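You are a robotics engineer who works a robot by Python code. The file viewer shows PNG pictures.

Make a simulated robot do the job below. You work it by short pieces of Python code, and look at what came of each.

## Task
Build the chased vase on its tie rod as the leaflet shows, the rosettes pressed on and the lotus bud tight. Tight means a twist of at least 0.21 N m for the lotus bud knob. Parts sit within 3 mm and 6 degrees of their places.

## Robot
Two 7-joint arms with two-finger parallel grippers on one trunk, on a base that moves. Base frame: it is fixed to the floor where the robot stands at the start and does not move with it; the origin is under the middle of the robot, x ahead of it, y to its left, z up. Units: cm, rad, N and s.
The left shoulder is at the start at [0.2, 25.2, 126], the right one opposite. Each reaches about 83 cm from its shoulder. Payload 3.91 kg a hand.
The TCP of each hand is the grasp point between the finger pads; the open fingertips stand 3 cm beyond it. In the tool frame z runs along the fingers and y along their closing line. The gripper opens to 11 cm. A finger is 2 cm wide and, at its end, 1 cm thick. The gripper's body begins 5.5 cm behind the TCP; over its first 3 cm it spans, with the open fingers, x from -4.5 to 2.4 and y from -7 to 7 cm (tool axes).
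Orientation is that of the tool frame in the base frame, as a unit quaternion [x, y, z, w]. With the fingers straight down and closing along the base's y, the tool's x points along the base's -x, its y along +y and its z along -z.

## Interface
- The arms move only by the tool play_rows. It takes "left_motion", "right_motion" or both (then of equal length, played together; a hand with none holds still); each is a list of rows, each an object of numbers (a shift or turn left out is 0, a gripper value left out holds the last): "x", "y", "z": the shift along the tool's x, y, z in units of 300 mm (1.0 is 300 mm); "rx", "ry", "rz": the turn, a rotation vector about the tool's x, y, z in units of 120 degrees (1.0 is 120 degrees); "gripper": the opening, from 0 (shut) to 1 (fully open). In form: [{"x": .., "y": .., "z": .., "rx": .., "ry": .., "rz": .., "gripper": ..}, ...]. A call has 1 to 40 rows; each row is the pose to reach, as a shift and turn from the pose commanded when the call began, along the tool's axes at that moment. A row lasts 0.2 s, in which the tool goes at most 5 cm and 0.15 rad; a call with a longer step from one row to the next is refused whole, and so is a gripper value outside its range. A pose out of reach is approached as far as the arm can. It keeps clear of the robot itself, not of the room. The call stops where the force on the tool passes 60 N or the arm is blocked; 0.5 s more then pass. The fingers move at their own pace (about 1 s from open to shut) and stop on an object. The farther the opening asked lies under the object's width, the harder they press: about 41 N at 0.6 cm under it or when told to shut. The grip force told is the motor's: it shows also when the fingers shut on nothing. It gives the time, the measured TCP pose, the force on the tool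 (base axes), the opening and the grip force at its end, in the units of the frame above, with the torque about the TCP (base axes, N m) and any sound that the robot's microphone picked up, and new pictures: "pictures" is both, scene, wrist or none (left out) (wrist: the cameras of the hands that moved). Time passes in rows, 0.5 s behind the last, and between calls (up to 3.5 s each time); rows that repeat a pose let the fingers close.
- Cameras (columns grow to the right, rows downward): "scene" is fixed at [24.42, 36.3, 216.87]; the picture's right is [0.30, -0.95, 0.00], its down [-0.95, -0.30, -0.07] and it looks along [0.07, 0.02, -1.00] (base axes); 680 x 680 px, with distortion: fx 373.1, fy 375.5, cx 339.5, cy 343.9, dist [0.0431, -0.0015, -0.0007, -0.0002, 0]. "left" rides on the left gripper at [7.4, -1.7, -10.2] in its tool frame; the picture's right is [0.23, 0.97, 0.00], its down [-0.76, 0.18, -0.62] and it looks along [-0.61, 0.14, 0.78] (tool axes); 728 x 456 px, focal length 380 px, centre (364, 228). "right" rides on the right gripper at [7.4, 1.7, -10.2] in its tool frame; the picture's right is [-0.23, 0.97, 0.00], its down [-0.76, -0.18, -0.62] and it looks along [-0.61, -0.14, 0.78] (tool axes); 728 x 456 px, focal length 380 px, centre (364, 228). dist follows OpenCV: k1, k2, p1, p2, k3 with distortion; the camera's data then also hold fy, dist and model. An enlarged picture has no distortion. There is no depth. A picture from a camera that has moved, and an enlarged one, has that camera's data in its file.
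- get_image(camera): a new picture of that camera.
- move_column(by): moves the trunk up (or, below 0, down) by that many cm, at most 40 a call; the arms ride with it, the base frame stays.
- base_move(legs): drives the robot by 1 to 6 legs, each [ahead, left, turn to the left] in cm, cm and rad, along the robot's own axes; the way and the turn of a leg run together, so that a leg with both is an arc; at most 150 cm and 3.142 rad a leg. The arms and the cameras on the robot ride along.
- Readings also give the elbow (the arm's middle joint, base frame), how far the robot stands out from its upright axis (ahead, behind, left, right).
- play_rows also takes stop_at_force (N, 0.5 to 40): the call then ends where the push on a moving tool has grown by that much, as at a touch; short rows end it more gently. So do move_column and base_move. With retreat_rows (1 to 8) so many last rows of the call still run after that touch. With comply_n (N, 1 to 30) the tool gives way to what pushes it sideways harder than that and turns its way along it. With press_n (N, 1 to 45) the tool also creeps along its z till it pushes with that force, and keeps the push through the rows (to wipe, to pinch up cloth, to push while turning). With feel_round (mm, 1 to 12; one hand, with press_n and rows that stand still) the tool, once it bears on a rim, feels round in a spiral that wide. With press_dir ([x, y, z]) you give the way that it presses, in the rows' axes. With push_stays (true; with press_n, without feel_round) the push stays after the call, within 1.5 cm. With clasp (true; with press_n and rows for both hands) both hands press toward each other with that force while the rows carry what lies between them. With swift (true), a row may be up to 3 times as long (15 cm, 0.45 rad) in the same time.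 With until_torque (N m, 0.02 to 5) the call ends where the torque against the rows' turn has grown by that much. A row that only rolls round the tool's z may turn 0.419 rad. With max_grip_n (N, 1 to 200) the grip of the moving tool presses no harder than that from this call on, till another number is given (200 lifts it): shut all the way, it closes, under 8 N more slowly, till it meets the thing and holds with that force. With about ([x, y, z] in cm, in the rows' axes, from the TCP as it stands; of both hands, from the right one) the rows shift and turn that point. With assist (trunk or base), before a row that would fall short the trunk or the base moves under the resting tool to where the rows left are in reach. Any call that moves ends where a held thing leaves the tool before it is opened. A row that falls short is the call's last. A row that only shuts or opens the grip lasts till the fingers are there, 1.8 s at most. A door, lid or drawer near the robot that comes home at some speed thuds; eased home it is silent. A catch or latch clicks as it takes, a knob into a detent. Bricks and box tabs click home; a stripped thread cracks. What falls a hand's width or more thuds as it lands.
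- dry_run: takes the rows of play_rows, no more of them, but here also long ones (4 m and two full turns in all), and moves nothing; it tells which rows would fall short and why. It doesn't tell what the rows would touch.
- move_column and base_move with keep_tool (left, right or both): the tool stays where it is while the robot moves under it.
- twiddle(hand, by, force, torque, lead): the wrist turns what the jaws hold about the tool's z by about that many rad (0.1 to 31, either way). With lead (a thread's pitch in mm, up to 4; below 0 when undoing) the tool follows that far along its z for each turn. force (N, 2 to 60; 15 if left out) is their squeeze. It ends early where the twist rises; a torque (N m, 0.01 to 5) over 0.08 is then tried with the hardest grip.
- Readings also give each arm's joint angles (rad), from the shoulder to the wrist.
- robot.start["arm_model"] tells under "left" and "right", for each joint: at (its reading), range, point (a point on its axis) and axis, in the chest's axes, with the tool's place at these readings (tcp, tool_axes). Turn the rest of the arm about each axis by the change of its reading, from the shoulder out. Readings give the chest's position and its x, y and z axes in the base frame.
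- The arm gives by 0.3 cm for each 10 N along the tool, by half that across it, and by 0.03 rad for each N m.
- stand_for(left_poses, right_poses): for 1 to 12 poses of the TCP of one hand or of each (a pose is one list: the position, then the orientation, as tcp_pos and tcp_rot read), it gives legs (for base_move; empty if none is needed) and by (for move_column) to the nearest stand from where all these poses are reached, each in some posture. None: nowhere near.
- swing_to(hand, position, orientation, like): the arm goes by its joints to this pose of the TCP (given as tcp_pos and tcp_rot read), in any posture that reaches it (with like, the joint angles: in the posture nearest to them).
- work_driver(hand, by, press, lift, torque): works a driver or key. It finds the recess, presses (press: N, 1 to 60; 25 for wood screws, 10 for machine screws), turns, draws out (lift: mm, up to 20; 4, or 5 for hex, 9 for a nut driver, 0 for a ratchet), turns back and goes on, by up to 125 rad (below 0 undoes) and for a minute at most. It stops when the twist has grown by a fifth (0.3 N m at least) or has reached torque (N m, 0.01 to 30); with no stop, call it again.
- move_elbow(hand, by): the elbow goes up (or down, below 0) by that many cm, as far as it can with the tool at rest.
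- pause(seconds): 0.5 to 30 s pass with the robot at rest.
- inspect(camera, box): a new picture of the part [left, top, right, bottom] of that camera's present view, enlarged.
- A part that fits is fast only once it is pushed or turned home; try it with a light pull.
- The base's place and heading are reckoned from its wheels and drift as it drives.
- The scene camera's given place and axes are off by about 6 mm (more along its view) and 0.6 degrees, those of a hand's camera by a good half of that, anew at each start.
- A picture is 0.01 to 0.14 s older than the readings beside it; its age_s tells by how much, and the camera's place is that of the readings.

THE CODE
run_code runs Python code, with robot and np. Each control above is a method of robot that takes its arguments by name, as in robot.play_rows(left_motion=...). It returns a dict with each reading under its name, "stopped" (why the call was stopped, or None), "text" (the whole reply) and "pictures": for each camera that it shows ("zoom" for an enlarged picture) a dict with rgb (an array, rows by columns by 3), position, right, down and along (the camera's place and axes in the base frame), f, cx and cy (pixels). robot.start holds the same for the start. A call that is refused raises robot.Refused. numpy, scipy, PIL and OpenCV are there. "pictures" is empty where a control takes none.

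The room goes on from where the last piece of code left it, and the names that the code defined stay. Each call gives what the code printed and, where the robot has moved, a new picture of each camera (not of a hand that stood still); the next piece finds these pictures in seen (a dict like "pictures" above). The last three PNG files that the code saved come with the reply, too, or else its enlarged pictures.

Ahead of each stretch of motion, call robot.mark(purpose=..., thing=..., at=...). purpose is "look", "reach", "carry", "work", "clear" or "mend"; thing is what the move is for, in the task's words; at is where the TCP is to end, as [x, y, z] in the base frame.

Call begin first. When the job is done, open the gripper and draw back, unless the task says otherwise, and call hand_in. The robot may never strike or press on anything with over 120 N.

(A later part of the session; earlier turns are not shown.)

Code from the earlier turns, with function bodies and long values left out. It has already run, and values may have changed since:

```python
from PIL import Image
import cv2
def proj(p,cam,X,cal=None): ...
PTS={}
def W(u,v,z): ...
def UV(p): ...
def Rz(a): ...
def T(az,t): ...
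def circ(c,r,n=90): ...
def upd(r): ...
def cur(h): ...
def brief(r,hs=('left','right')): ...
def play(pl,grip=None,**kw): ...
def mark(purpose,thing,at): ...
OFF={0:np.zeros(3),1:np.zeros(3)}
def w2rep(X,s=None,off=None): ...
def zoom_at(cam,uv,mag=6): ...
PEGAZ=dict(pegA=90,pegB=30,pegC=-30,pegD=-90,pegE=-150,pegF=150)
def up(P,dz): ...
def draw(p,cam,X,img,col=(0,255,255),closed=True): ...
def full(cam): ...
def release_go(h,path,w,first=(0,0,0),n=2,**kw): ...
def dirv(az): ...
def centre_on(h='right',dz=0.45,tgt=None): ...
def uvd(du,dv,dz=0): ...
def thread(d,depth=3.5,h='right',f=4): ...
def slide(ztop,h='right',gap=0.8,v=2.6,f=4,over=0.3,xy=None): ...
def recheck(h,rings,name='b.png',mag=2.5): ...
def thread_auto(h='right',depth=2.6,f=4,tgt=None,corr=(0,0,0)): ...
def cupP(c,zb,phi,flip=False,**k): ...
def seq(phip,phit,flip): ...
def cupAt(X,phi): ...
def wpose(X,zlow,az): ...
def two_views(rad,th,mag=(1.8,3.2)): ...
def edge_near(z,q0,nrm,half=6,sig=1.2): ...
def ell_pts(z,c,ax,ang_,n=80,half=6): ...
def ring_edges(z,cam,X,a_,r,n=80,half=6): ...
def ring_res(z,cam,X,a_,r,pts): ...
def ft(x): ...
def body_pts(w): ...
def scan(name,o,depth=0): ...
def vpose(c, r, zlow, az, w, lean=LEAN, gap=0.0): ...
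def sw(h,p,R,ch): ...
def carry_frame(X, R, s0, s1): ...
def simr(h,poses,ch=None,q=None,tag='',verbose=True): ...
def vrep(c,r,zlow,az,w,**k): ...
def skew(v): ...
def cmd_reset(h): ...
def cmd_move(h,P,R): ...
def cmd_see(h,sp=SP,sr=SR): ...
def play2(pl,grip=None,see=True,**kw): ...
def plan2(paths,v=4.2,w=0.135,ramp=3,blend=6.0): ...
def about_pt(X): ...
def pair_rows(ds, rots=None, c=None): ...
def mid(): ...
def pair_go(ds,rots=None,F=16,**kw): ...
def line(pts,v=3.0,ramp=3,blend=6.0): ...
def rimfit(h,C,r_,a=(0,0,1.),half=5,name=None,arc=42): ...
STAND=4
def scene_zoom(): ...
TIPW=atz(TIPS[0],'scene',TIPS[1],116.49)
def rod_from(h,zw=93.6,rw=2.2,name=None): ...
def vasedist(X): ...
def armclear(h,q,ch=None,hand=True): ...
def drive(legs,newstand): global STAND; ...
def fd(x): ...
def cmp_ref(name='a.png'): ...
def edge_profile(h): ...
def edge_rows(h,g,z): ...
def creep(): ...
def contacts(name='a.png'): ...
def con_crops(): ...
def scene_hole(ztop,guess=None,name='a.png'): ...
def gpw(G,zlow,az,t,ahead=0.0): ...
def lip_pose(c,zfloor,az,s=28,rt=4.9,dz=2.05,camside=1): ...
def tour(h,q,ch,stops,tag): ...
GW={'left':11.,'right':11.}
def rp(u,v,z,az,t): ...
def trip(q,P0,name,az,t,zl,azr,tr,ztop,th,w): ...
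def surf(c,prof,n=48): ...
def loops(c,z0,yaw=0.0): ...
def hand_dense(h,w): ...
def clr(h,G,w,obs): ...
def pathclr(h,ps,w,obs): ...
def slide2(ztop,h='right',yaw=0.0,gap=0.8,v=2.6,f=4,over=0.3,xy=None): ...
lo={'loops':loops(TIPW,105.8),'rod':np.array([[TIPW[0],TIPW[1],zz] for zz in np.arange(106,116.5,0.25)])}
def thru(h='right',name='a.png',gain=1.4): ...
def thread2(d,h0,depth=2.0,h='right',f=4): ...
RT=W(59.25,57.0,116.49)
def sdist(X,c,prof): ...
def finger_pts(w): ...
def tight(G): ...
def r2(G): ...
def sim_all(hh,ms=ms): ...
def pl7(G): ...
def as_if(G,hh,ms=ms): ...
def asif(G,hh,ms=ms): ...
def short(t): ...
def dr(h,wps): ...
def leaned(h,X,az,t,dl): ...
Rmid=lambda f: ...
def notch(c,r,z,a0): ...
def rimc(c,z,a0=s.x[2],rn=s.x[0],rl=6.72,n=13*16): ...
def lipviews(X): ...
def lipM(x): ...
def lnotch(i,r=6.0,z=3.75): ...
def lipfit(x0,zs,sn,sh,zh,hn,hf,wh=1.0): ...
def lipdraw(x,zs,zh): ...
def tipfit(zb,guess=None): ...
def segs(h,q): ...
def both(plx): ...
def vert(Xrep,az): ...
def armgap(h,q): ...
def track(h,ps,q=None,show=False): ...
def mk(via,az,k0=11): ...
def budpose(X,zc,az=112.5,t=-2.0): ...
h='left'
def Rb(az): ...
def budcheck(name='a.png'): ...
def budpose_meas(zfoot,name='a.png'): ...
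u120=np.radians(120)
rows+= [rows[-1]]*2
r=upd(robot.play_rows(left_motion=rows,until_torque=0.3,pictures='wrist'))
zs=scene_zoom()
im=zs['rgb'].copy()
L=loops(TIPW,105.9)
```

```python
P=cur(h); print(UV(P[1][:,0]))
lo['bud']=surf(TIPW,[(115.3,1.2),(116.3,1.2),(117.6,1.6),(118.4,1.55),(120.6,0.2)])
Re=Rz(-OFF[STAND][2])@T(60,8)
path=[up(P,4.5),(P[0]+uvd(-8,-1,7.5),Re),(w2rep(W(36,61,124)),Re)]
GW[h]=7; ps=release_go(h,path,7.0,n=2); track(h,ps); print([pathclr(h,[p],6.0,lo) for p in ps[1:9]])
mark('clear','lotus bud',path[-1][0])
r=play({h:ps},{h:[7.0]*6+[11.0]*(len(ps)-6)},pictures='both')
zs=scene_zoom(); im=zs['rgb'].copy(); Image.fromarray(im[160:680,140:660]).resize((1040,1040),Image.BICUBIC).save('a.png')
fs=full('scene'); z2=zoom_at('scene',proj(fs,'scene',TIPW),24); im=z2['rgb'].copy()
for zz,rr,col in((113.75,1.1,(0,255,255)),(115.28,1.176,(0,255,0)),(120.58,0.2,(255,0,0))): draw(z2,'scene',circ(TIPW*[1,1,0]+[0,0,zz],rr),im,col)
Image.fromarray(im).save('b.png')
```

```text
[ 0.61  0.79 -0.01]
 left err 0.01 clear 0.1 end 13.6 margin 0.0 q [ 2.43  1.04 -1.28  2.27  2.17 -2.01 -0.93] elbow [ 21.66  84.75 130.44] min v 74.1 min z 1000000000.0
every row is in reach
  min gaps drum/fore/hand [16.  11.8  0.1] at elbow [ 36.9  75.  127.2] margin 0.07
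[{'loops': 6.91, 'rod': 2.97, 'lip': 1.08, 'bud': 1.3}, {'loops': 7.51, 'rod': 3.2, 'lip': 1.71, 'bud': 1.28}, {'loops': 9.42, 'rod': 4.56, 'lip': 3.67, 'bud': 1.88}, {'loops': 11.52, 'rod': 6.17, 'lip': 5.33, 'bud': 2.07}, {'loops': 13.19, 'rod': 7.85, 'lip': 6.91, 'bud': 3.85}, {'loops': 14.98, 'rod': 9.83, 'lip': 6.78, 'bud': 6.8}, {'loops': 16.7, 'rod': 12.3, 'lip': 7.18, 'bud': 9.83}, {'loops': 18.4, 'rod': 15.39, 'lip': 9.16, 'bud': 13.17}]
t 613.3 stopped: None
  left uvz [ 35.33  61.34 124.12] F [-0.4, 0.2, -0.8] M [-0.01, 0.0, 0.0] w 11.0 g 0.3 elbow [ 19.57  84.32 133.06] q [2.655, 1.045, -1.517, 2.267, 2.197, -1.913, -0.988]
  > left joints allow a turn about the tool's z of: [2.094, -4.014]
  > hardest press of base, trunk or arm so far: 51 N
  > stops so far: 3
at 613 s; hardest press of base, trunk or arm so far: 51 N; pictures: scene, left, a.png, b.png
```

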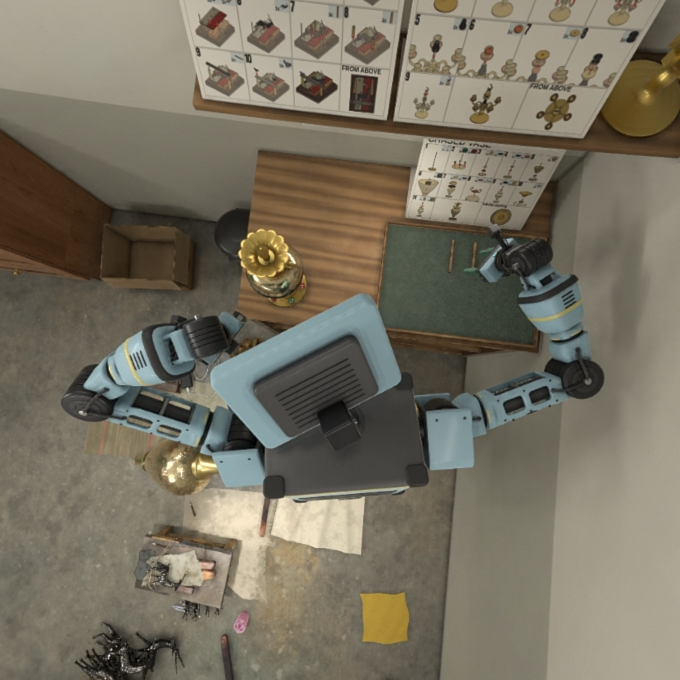

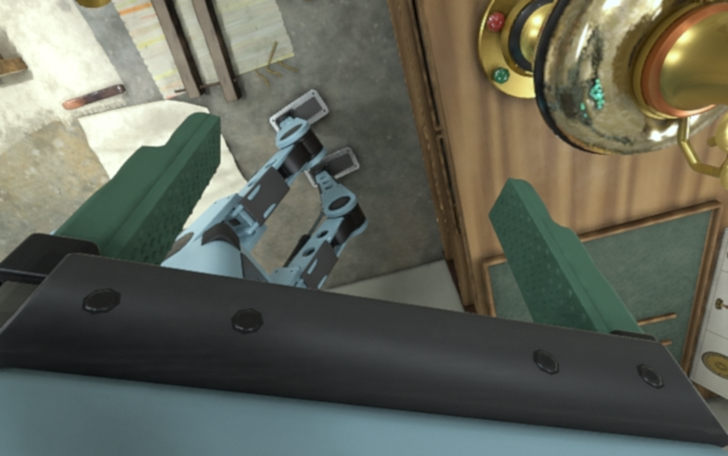

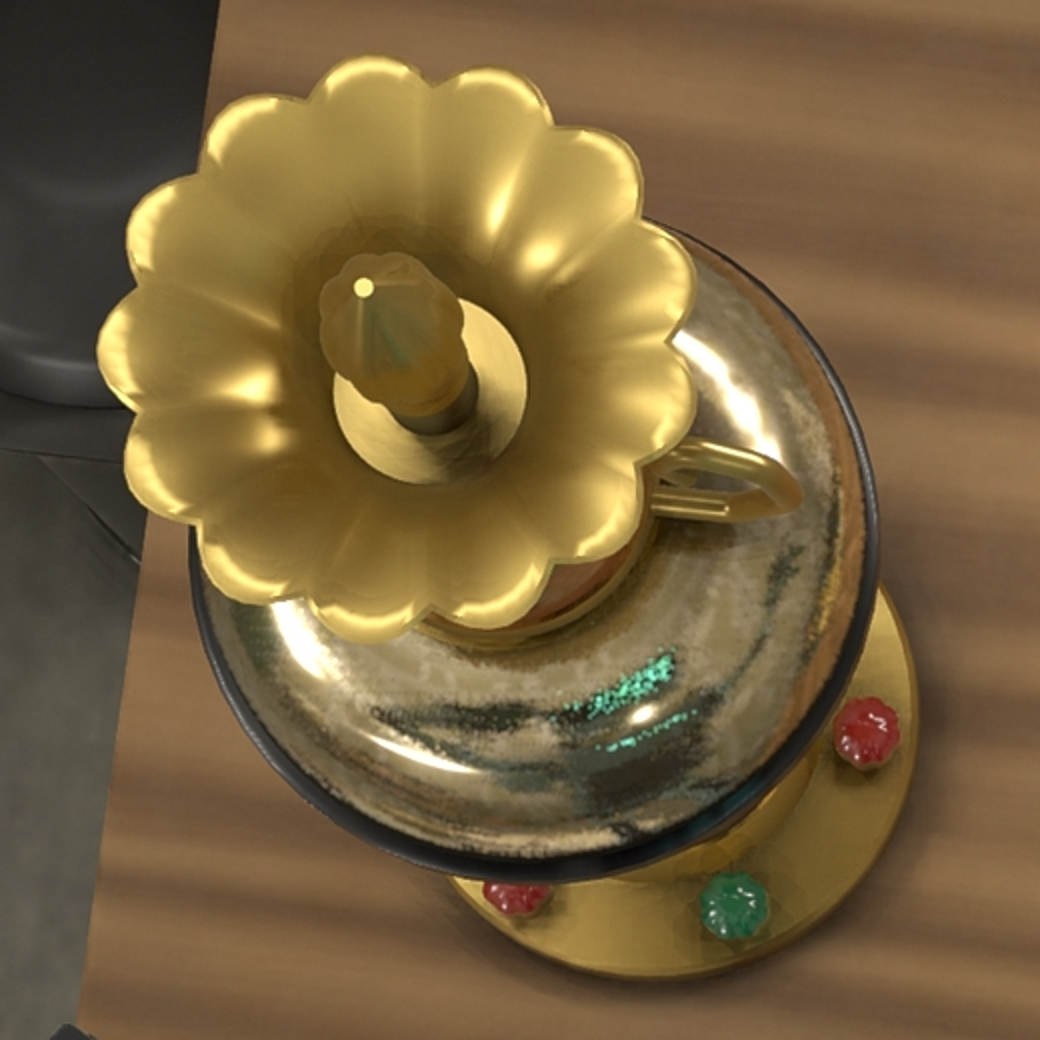

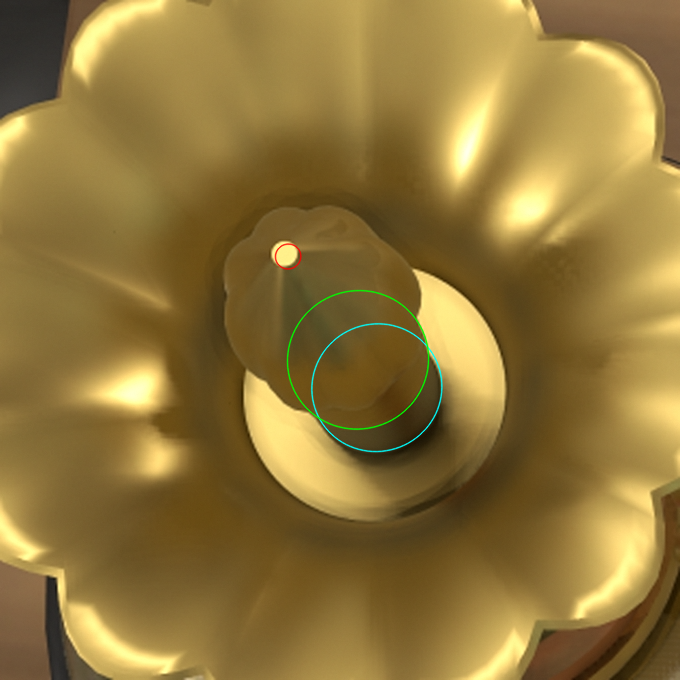

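```python
im=np.clip(z2['rgb']*1.7,0,255).astype(np.uint8).copy()
pts=proj(z2,'scene',circ(TIPW*[1,1,0]+[0,0,115.28],1.176))
big=np.array(Image.fromarray(im[300:500,270:470]).resize((1000,1000),Image.BICUBIC))
for p in pts[::3]: cv2.circle(big,(int((p[0]-270+0.5)*5),int((p[1]-300+0.5)*5)),3,(0,255,0),-1)
Image.fromarray(big).save('a.png')
a0=robot.start['pictures']['scene']['rgb']; a1=robot.get_image(camera='scene')['pictures']['scene']['rgb']
Image.fromarray(np.hstack([a0,a1])).save('b.png')
```

```text
at 613 s; hardest press of base, trunk or arm so far: 51 N; pictures: a.png, b.png
```

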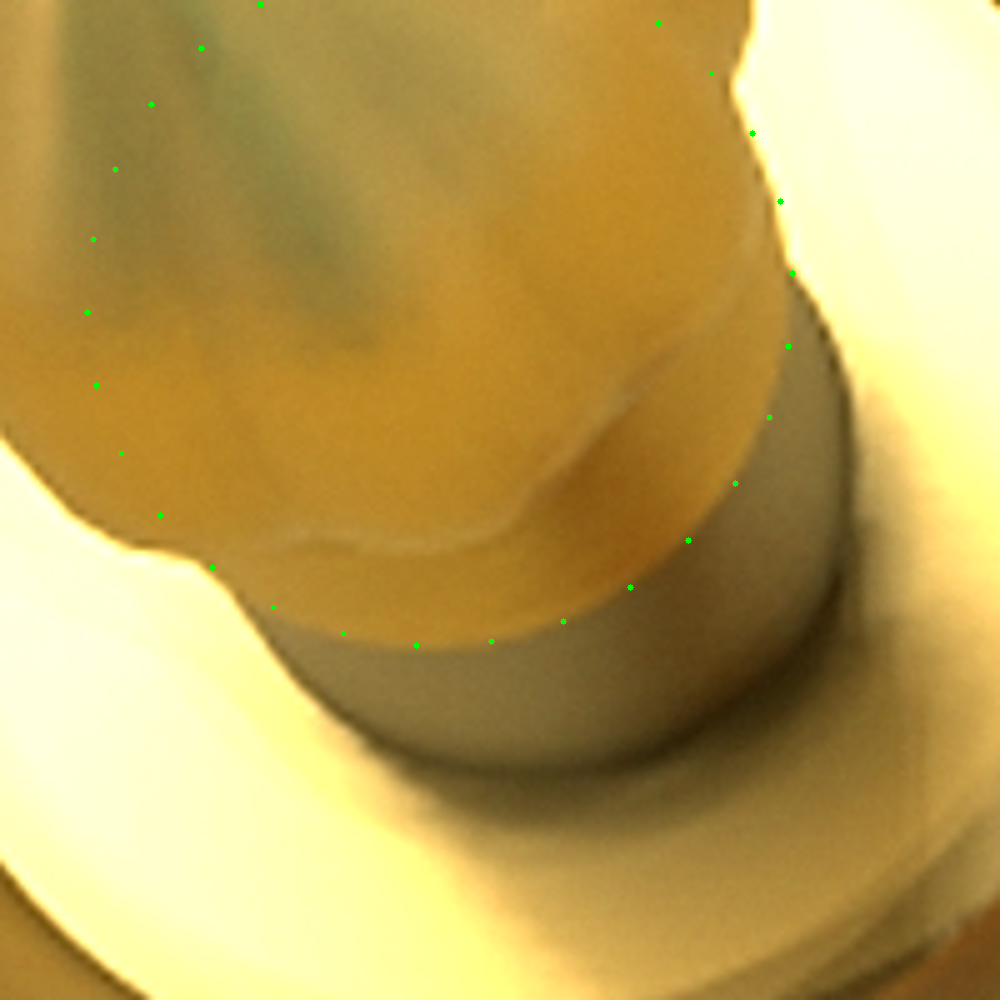

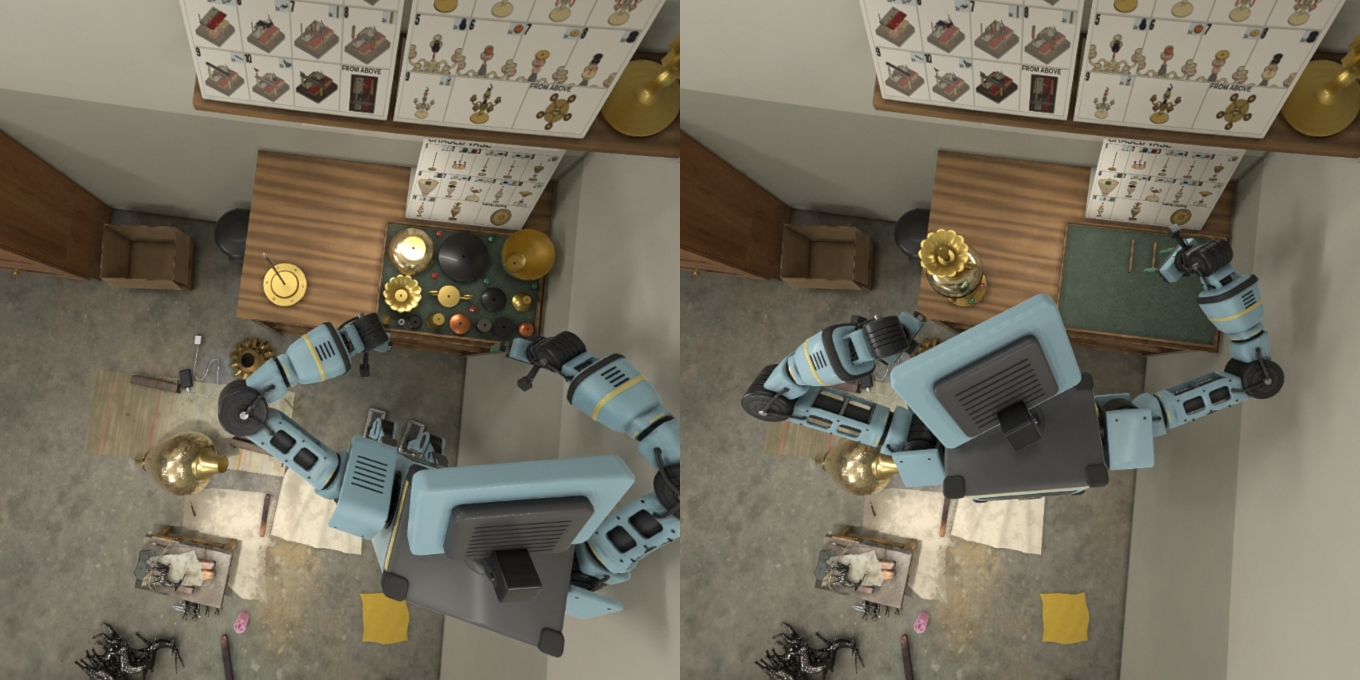

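Request:
hand_in()

```text
Handed in.
```

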